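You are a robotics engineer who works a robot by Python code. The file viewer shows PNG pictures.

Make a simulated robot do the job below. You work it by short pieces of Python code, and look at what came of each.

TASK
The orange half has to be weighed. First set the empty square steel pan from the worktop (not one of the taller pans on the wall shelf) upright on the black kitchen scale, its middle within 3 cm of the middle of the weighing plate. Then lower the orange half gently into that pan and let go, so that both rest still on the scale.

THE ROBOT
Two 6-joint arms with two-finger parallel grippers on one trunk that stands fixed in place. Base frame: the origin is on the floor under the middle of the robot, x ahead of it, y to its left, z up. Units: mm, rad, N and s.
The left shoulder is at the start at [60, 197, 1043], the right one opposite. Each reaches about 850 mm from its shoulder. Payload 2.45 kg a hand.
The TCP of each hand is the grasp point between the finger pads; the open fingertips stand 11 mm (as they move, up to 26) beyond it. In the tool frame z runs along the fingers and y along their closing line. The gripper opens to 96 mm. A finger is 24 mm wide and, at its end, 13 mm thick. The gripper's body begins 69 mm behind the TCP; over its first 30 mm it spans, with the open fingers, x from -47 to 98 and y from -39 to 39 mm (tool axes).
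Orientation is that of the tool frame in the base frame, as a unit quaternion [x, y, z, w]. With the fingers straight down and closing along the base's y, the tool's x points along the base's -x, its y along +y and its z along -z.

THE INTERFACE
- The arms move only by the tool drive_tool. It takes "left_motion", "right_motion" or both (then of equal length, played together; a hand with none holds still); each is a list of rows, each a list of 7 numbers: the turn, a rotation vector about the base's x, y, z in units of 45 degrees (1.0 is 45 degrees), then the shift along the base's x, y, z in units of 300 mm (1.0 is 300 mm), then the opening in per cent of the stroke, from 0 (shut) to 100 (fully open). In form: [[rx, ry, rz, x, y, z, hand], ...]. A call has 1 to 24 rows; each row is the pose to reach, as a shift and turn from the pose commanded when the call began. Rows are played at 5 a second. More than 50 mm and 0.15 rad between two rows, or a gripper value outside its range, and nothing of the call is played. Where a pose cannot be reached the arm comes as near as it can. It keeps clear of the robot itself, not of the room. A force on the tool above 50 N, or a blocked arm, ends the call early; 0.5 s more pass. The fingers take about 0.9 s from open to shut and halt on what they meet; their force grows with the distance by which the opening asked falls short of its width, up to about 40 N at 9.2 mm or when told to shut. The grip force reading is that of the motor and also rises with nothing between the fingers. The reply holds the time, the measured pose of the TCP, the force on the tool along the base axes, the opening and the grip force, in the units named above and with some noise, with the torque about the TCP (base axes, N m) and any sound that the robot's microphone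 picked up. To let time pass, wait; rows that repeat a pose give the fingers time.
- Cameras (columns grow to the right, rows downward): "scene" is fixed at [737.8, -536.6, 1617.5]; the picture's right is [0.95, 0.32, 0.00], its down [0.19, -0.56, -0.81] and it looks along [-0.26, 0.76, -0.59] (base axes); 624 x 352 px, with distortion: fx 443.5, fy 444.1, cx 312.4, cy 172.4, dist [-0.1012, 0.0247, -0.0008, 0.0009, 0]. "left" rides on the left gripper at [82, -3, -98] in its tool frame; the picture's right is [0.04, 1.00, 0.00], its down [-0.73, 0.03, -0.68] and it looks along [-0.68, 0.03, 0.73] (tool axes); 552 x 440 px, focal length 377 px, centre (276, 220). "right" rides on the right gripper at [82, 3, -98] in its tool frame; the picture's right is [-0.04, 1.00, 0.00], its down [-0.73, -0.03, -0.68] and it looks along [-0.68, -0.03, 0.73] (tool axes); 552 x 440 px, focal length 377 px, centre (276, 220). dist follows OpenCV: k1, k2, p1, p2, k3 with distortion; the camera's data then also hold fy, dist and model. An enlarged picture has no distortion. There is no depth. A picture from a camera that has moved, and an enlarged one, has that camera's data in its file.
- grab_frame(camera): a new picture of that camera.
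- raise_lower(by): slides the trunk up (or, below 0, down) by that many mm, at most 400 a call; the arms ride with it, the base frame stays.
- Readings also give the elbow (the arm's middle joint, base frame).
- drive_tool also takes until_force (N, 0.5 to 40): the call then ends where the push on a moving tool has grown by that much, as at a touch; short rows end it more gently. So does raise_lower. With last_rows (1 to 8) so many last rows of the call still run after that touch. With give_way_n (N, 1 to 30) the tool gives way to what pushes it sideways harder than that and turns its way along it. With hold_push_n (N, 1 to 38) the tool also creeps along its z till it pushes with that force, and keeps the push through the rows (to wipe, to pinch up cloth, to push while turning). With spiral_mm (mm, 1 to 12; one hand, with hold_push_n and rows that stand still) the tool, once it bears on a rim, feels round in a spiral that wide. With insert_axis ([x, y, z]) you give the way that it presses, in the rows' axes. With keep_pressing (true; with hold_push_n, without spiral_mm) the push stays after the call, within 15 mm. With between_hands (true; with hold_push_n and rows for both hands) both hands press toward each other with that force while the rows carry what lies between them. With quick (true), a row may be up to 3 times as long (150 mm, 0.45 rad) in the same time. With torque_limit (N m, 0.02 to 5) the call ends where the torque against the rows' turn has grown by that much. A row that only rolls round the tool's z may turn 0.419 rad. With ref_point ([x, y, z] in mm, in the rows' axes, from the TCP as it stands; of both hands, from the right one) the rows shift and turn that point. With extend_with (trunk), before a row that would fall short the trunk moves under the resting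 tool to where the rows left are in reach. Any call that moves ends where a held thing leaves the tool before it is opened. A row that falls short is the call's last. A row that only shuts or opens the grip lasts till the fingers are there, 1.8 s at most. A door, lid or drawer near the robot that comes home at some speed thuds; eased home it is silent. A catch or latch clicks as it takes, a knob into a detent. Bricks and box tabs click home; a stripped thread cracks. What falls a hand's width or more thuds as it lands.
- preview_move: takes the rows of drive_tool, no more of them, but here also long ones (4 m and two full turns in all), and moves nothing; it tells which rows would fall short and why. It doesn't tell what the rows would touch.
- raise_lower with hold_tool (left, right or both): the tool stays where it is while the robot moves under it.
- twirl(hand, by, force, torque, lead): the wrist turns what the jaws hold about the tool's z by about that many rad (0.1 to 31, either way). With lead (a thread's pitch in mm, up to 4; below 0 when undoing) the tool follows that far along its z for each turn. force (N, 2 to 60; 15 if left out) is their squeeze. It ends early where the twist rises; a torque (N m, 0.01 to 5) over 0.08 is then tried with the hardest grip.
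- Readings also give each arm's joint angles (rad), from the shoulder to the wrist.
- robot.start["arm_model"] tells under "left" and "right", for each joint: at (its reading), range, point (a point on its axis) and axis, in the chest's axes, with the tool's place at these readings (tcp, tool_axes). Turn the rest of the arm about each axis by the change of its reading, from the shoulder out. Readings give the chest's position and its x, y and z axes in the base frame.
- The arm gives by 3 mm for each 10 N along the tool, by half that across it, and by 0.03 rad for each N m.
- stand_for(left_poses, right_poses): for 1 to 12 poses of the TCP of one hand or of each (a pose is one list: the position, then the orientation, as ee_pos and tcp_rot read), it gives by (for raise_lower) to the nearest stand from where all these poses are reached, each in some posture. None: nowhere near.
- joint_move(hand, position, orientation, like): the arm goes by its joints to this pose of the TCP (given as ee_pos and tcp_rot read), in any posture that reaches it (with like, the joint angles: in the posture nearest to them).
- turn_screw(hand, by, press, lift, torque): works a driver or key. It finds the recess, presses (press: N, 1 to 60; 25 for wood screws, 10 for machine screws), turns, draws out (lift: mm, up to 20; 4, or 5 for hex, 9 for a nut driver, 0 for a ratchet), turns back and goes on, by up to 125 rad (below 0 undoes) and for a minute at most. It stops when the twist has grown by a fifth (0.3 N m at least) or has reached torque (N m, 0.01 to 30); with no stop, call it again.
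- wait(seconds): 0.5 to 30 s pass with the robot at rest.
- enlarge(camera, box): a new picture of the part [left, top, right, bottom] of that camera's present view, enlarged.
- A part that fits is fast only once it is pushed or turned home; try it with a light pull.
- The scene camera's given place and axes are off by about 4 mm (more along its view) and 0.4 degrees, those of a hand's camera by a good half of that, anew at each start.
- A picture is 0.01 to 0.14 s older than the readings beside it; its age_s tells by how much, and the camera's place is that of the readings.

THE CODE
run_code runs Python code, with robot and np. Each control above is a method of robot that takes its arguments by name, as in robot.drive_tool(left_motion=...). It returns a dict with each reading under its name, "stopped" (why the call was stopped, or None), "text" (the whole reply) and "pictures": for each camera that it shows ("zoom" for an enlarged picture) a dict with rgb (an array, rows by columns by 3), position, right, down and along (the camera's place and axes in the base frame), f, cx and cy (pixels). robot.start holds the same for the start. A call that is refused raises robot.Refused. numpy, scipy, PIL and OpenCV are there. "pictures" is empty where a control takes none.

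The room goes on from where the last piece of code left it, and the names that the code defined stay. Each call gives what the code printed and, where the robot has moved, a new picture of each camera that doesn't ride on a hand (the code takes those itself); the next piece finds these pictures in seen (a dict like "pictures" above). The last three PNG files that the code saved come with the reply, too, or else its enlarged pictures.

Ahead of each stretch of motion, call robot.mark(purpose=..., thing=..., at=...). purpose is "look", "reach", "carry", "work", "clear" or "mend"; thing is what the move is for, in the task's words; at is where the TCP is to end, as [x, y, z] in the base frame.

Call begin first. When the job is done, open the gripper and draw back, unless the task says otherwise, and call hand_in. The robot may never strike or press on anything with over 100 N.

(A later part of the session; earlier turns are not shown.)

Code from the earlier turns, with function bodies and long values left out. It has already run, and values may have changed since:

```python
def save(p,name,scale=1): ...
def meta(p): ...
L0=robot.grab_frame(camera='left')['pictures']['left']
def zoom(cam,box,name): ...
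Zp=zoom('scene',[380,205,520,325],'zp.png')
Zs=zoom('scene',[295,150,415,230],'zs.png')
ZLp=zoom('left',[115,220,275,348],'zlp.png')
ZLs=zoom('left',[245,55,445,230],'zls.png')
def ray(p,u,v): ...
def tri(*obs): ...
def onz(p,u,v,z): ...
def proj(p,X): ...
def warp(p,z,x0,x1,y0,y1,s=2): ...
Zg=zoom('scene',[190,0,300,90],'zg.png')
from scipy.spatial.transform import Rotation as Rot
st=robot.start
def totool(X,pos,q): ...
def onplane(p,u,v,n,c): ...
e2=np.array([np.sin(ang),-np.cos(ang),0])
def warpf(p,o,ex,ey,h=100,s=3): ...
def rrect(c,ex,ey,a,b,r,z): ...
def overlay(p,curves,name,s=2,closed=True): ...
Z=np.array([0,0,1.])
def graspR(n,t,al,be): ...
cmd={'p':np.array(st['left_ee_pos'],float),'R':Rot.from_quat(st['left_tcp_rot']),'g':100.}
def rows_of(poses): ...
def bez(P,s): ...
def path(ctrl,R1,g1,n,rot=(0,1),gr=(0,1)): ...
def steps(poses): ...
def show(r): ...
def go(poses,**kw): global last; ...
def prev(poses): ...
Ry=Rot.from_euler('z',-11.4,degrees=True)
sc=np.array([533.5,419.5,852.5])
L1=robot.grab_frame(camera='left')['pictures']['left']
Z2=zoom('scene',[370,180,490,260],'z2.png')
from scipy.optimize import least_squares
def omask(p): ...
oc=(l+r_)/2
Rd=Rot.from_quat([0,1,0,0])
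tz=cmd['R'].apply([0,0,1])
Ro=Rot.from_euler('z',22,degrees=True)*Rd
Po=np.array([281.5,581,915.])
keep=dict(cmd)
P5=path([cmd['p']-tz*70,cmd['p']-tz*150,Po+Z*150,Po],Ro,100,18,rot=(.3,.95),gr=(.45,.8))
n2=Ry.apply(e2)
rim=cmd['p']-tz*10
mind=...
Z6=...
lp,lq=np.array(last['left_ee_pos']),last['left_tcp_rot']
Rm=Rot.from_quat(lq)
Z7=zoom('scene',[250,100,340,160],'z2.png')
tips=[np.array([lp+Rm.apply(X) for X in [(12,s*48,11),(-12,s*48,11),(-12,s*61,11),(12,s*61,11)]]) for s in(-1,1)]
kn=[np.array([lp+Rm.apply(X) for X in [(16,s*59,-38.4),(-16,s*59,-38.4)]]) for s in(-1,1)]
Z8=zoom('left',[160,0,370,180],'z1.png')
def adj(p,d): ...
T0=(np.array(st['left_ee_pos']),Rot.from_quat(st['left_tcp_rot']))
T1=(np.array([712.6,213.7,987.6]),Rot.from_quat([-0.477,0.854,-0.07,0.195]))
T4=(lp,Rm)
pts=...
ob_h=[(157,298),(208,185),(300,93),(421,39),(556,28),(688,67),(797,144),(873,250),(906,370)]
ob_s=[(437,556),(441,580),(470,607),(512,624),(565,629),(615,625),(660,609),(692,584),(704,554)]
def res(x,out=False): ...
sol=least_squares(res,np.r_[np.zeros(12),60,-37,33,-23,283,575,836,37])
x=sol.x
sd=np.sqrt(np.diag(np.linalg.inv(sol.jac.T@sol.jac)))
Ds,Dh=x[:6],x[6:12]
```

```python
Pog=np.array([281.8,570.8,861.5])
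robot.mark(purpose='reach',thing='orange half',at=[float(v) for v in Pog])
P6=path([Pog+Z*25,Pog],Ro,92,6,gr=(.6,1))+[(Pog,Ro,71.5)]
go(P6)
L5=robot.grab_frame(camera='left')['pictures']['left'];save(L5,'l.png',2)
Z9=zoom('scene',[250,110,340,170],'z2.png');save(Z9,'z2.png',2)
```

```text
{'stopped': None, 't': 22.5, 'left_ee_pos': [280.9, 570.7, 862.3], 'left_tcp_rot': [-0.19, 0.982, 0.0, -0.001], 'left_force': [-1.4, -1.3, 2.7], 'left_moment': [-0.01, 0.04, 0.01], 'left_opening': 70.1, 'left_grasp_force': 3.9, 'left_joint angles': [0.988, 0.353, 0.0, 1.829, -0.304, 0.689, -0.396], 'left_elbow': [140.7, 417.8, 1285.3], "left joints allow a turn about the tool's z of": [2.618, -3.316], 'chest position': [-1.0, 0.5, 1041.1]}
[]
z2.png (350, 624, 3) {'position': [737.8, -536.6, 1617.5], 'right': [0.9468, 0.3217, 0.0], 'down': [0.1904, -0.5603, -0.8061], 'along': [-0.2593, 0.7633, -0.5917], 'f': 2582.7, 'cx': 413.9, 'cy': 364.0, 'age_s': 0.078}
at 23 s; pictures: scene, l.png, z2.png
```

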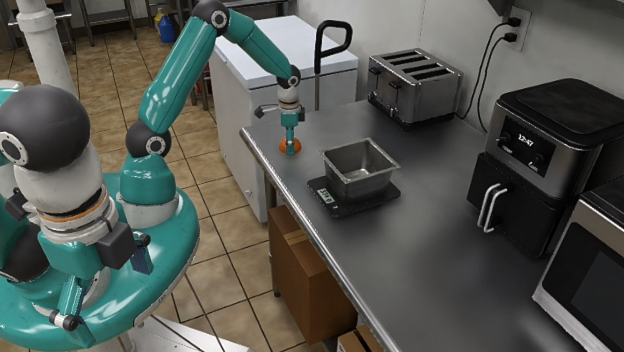

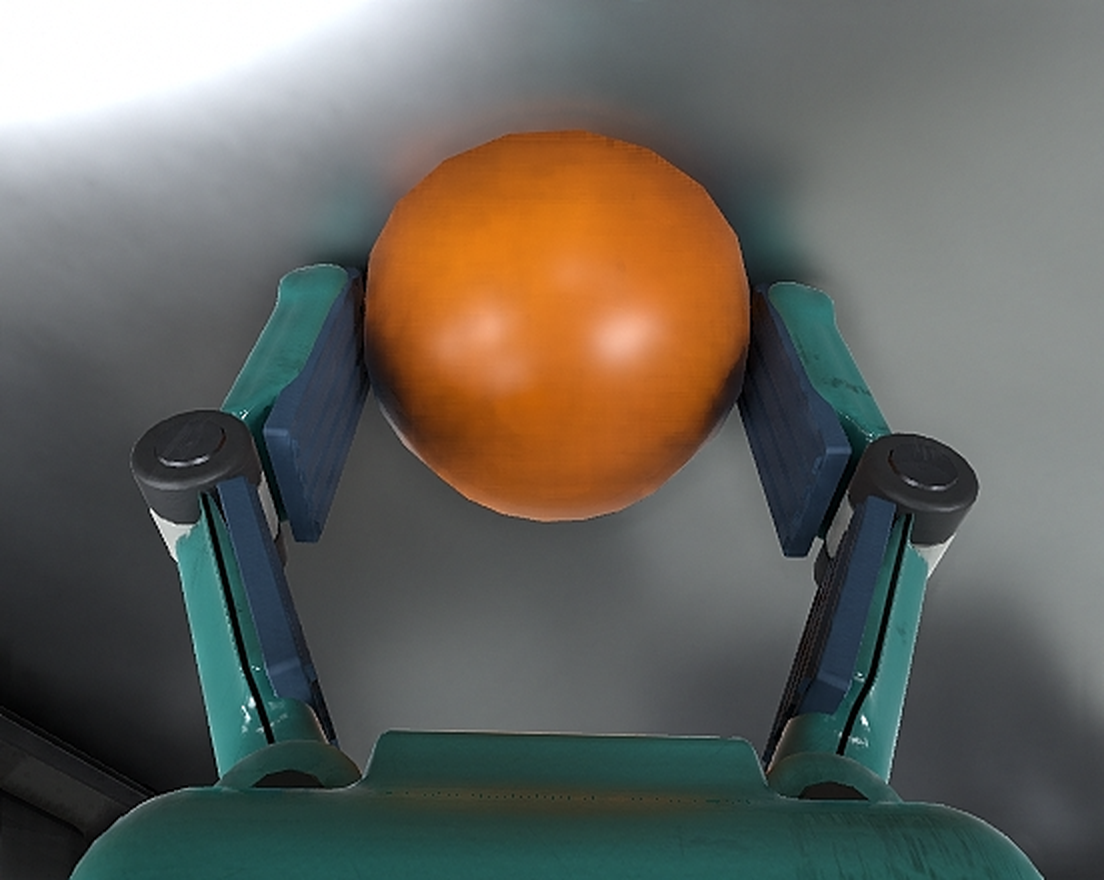

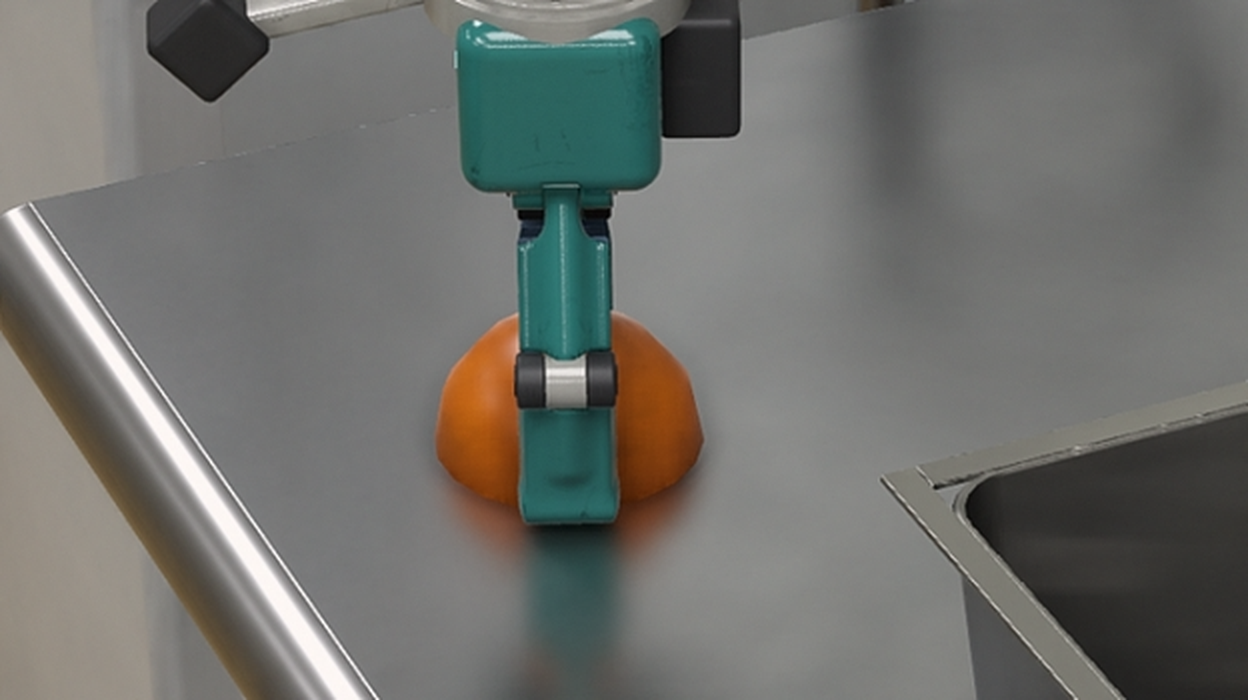

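```python
Q=np.array([onz(adj(Z6,Ds),u/2,v/2,951.8) for u,v in [(513,274),(792,202),(965,361),(666,450)]]);pc2=Q.mean(0)
sc2=onz(adj(Zs,Ds),*proj(Zs,sc),857.6)
print(Q,pc2,sc2,np.linalg.norm((pc2-sc2)[:2]),[np.linalg.norm(Q[i]-Q[(i+1)%4]) for i in range(4)])
Pa=np.array([pc2[0],pc2[1],985.])
r=go([(Pog,Ro,67)])
if r['left_grasp_force']>9 and r['left_opening']>65:
    robot.mark(purpose='carry',thing='orange half',at=[float(pc2[0]),float(pc2[1]),882.])
    P7=path([Pog+Z*130,Pog+Z*190,Pa+Z*90,Pa],Rd,67,20,rot=(.3,.9));print(steps(P7))
    for p,_,_ in P7:print(round(np.linalg.norm((p-pc2)[:2])),round(p[2]),end='; ')
    go(P7)
L6=robot.grab_frame(camera='left')['pictures']['left'];overlay(adj(L6,Dh),[Q],'l.png')
Z10=zoom('scene',[285,90,425,225],'z2.png');save(Z10,'z2.png',2)
```

```text
[[421.6 422.3 951.8]
 [538.7 537.7 951.8]
 [651.  423.7 951.8]
 [534.4 307.8 951.8]] [536.4 422.9 951.8] [530.5 417.2 857.6] 8.223470121169271 [np.float64(164.4113203258483), np.float64(159.97370039622467), np.float64(164.42597651259257), np.float64(160.74952348687162)]
{'stopped': None, 't': 23.1, 'left_ee_pos': [281.0, 570.7, 862.7], 'left_tcp_rot': [-0.19, 0.982, 0.0, -0.001], 'left_force': [-0.8, -1.2, 4.8], 'left_mean force': [-0.52, -0.11, 3.08], 'left_moment': [0.0, 0.01, -0.01], 'left_opening': 68.1, 'left_grasp_force': 14.8, 'left_joint angles': [0.988, 0.353, 0.0, 1.827, -0.304, 0.689, -0.396], 'left_elbow': [140.7, 417.8, 1285.3], "left joints allow a turn about the tool's z of": [2.618, -3.316], 'chest position': [-1.1, 0.4, 1041.1]}
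[]
(np.float64(32.5013749754808), 0.04755214188882702)
294 865; 294 874; 294 888; 294 907; 291 929; 285 955; 272 980; 251 1002; 223 1018; 193 1029; 161 1036; 129 1039; 99 1039; 70 1036; 45 1030; 24 1021; 10 1009; 2 997; 0 988; 0 985; {'stopped': None, 't': 28.2, 'left_ee_pos': [538.3, 423.1, 984.8], 'left_tcp_rot': [-0.002, 1.0, 0.001, -0.002], 'left_force': [-0.3, 1.0, -1.2], 'left_moment': [0.0, 0.02, -0.04], 'left_opening': 68.1, 'left_grasp_force': 13.7, 'left_joint angles': [0.314, 0.59, 0.0, 1.197, -0.353, 1.262, -0.218], 'left_elbow': [263.0, 346.3, 1265.7], "left joints allow a turn about the tool's z of": [2.793, -3.142], 'chest position': [-0.6, 0.7, 1041.1]}
[]
z2.png (350, 624, 3) {'position': [737.8, -536.6, 1617.5], 'right': [0.9468, 0.3217, 0.0], 'down': [0.1904, -0.5603, -0.8061], 'along': [-0.2593, 0.7633, -0.5917], 'f': 1141.7, 'cx': 201.2, 'cy': 213.7, 'age_s': 0.077}
at 28 s; pictures: scene, l.png, z2.png
```

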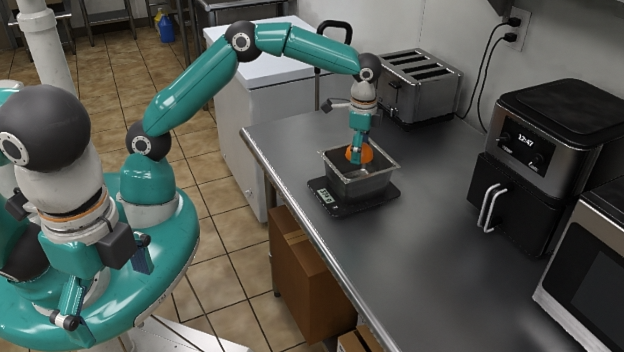

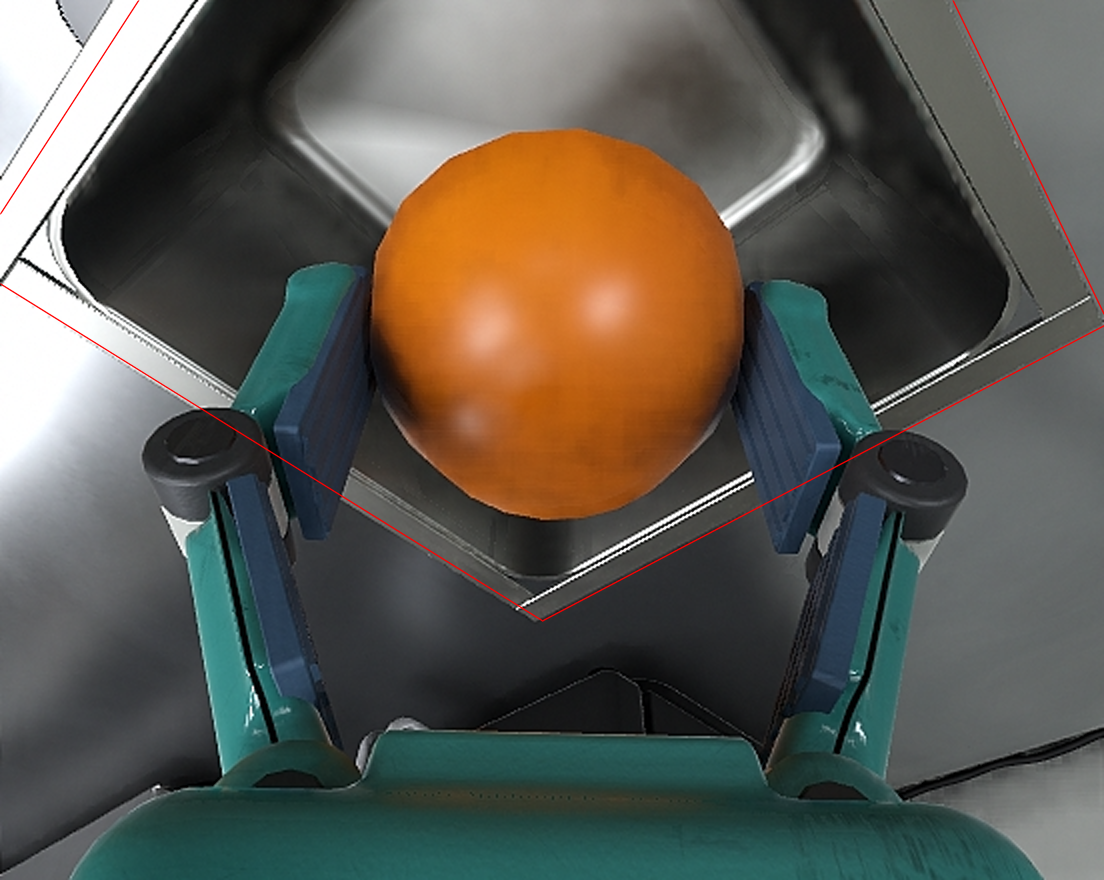

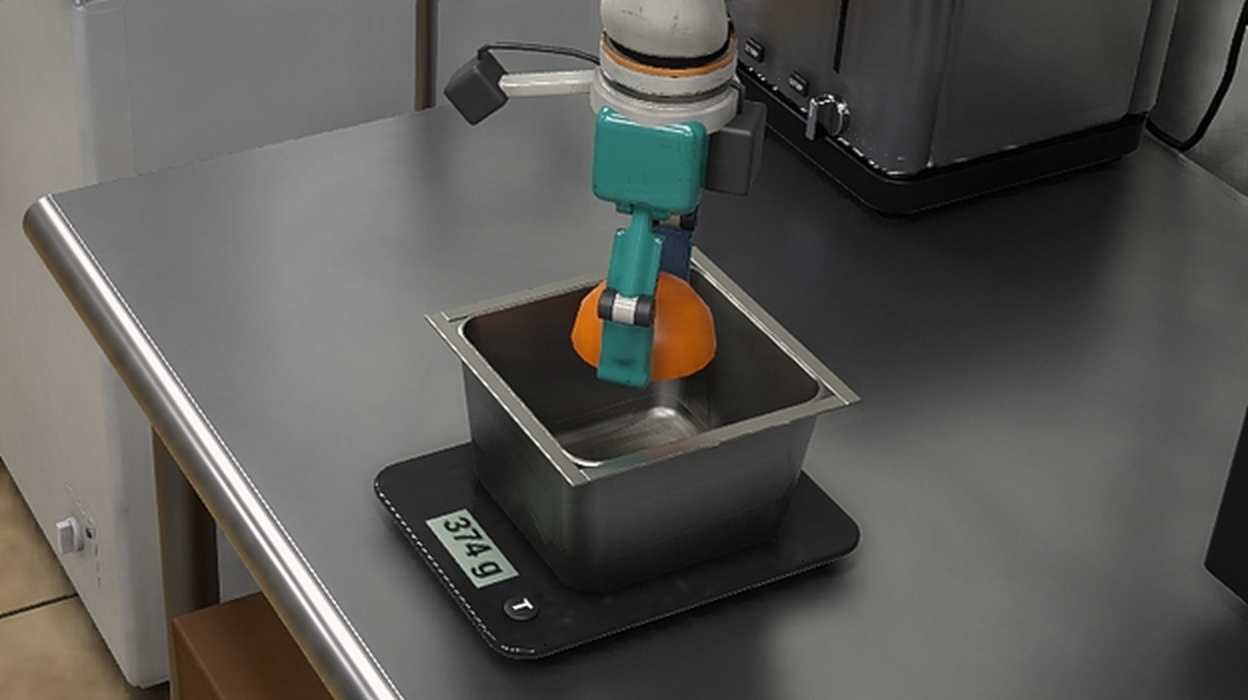

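```python
zs=[975,960,945,930,915,903,897,893,890,888,886.5,885,883.5,882,880.5,879,877.5]
go([(np.array([Pa[0]-1,Pa[1],z]),Rd,67) for z in zs],until_force=2.5)
L7=robot.grab_frame(camera='left')['pictures']['left'];save(L7,'l.png',2)
Z11=zoom('scene',[285,110,425,225],'z2.png');save(Z11,'z2.png',2)
```

```text
{'stopped': "stopped in row 15 (left hand): the force on the tool changed by as much as was asked; the commanded pose now lies on the row's line, as far along as the tool got", 't': 33.8, 'left_ee_pos': [535.3, 423.5, 885.3], 'left_tcp_rot': [-0.001, 1.0, 0.0, -0.002], 'left_force': [-1.0, -0.5, 1.4], 'left_moment': [-0.06, -0.02, 0.01], 'left_opening': 68.1, 'left_grasp_force': 13.9, 'left_joint angles': [0.38, 0.695, 0.0, 1.342, -0.389, 1.009, -0.183], 'left_elbow': [283.3, 363.2, 1230.2], "left joints allow a turn about the tool's z of": [2.793, -3.142], 'chest position': [-0.8, 0.6, 1041.1]}
["stopped in row 15 (left hand): the force on the tool changed by as much as was asked; the commanded pose now lies on the row's line, as far along as the tool got"]
z2.png (350, 624, 3) {'position': [737.8, -536.6, 1617.5], 'right': [0.9468, 0.3217, 0.0], 'down': [0.1904, -0.5603, -0.8061], 'along': [-0.2593, 0.7633, -0.5917], 'f': 1341.4, 'cx': 181.9, 'cy': 189.8, 'age_s': 0.082}
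at 34 s; pictures: scene, l.png, z2.png
```

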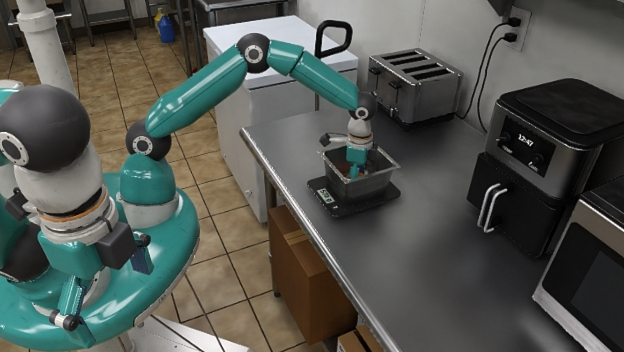

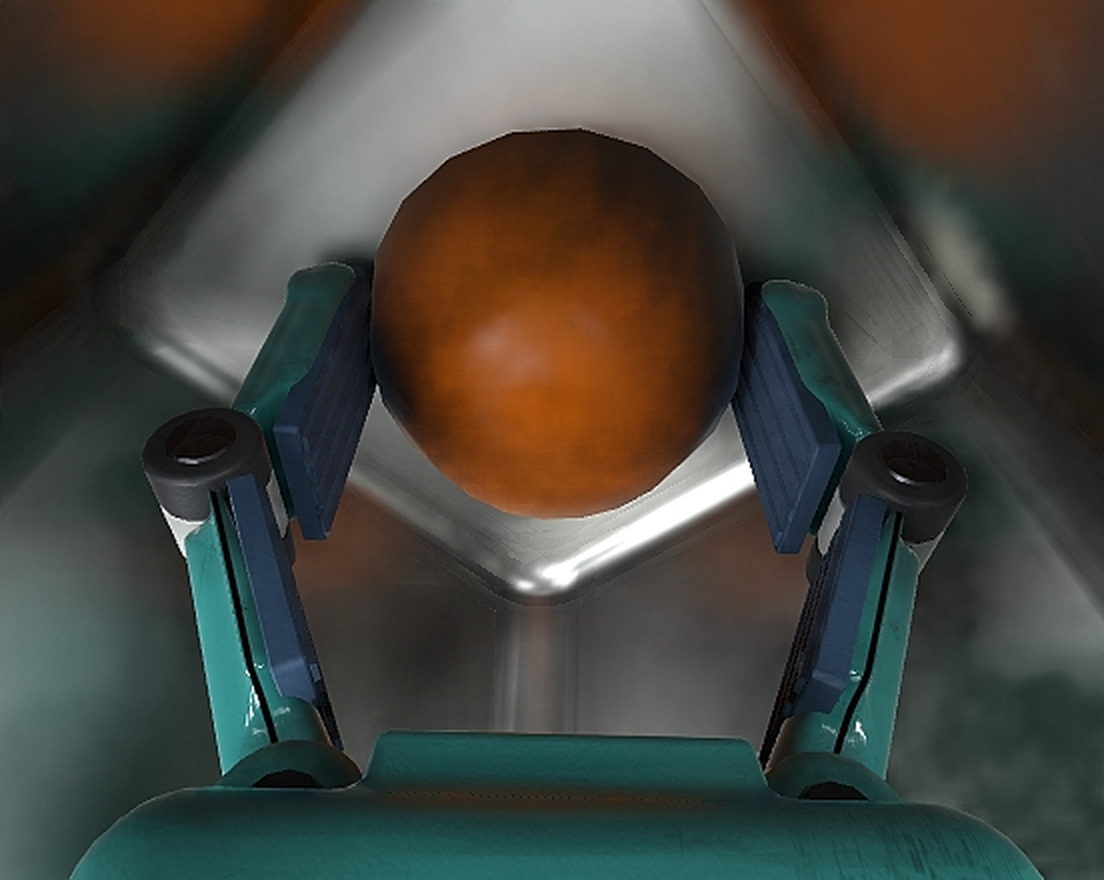

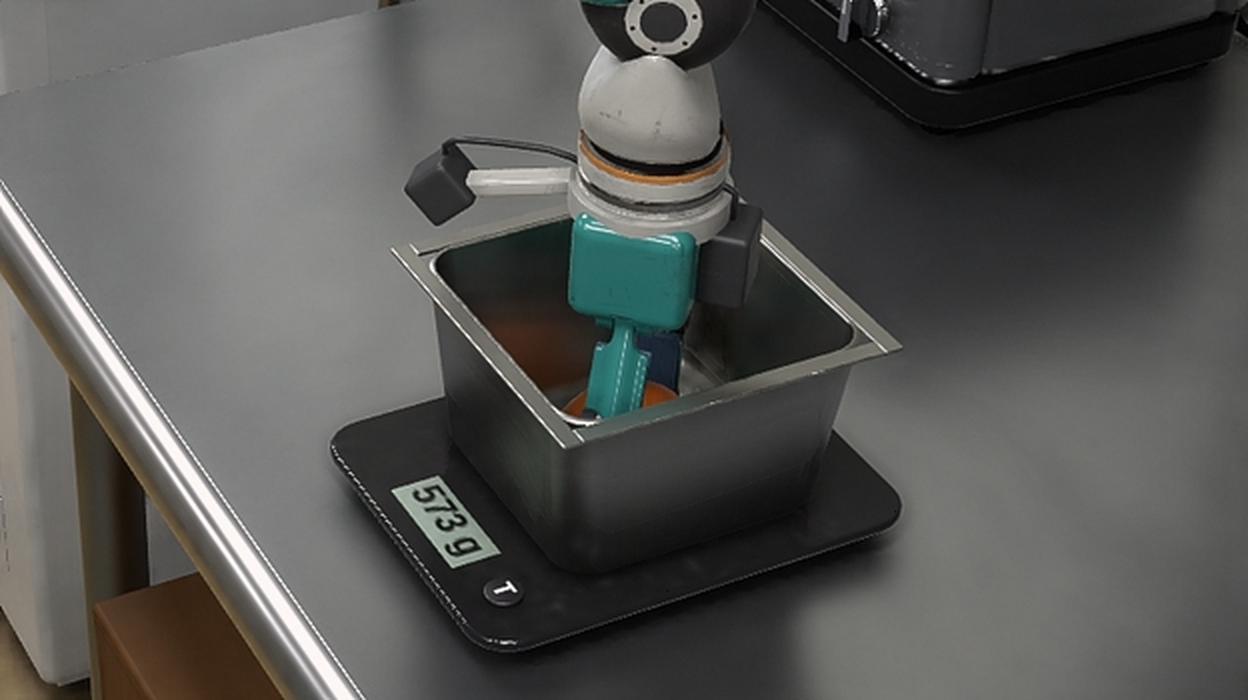

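```python
Pe=np.array([455,415,1090.]);p0=cmd['p'].copy()
robot.mark(purpose='clear',thing='orange half',at=[float(v) for v in Pe])
cmd['g']=86
P8=[(p0,cmd['R'],86)]+path([p0+Z*90,p0+Z*150,p0+Z*190,Pe],Rd,100,14,gr=(.6,.85));print(steps(P8))
go(P8)
L8=robot.grab_frame(camera='left')['pictures']['left'];overlay(adj(L8,Dh),[Q],'l.png')
Z12=zoom('scene',[285,110,425,225],'z2.png');overlay(adj(Z12,Ds),[Q],'z2.png')
```

```text
(np.float64(26.34196523467779), 0.00047589705627802816)
{'stopped': None, 't': 37.5, 'left_ee_pos': [453.8, 414.1, 1090.1], 'left_tcp_rot': [0.002, 1.0, -0.002, 0.003], 'left_force': [-0.4, -0.3, -0.4], 'left_moment': [0.0, 0.01, -0.02], 'left_opening': 95.7, 'left_grasp_force': 0.1, 'left_joint angles': [0.279, 0.264, 0.0, 1.384, -0.337, 1.398, -0.243], 'left_elbow': [177.5, 335.6, 1324.5], "left joints allow a turn about the tool's z of": [2.618, -3.142], 'chest position': [-0.9, 0.6, 1041.1]}
[]
z2.png (350, 624, 3) {'position': [737.8, -536.6, 1617.5], 'right': [0.9468, 0.3217, 0.0], 'down': [0.1904, -0.5603, -0.8061], 'along': [-0.2593, 0.7633, -0.5917], 'f': 1341.4, 'cx': 181.9, 'cy': 189.8, 'age_s': 0.043}
at 38 s; pictures: scene, l.png, z2.png
```

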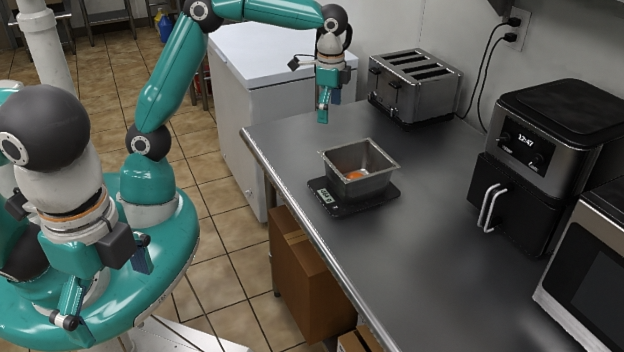

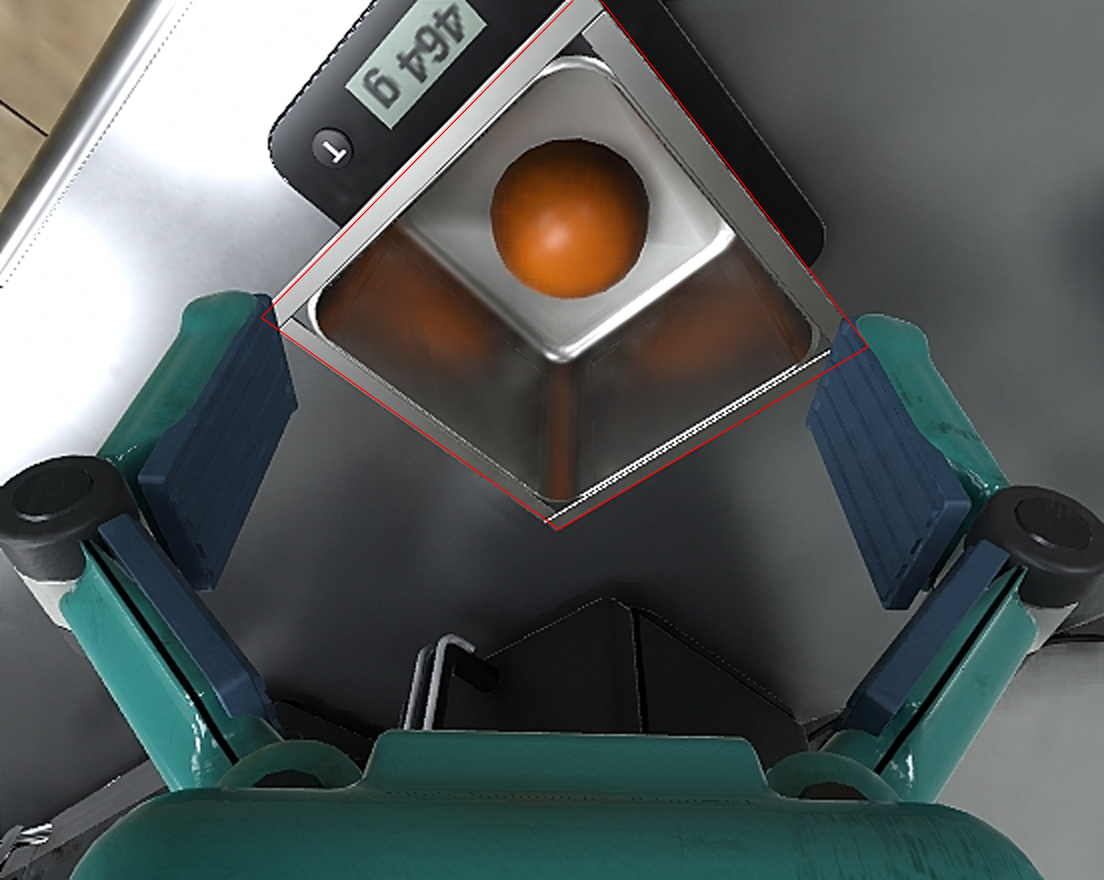

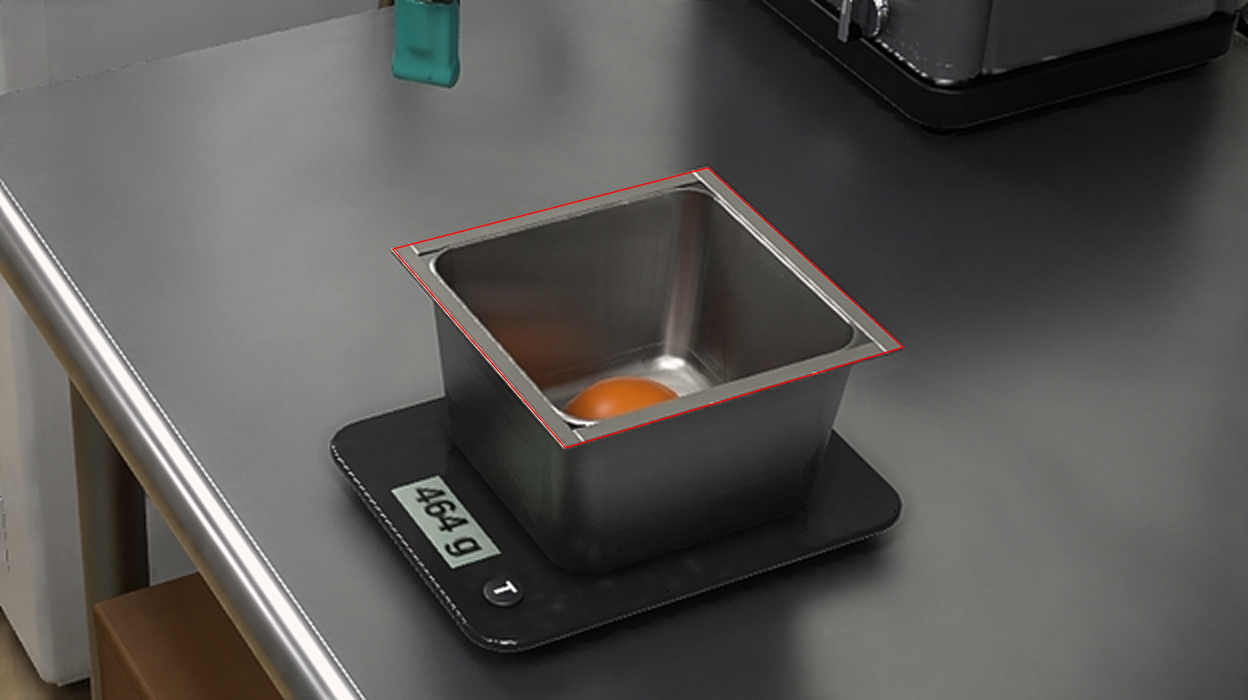

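Request:
hand_in()

```text
Handed in.
```

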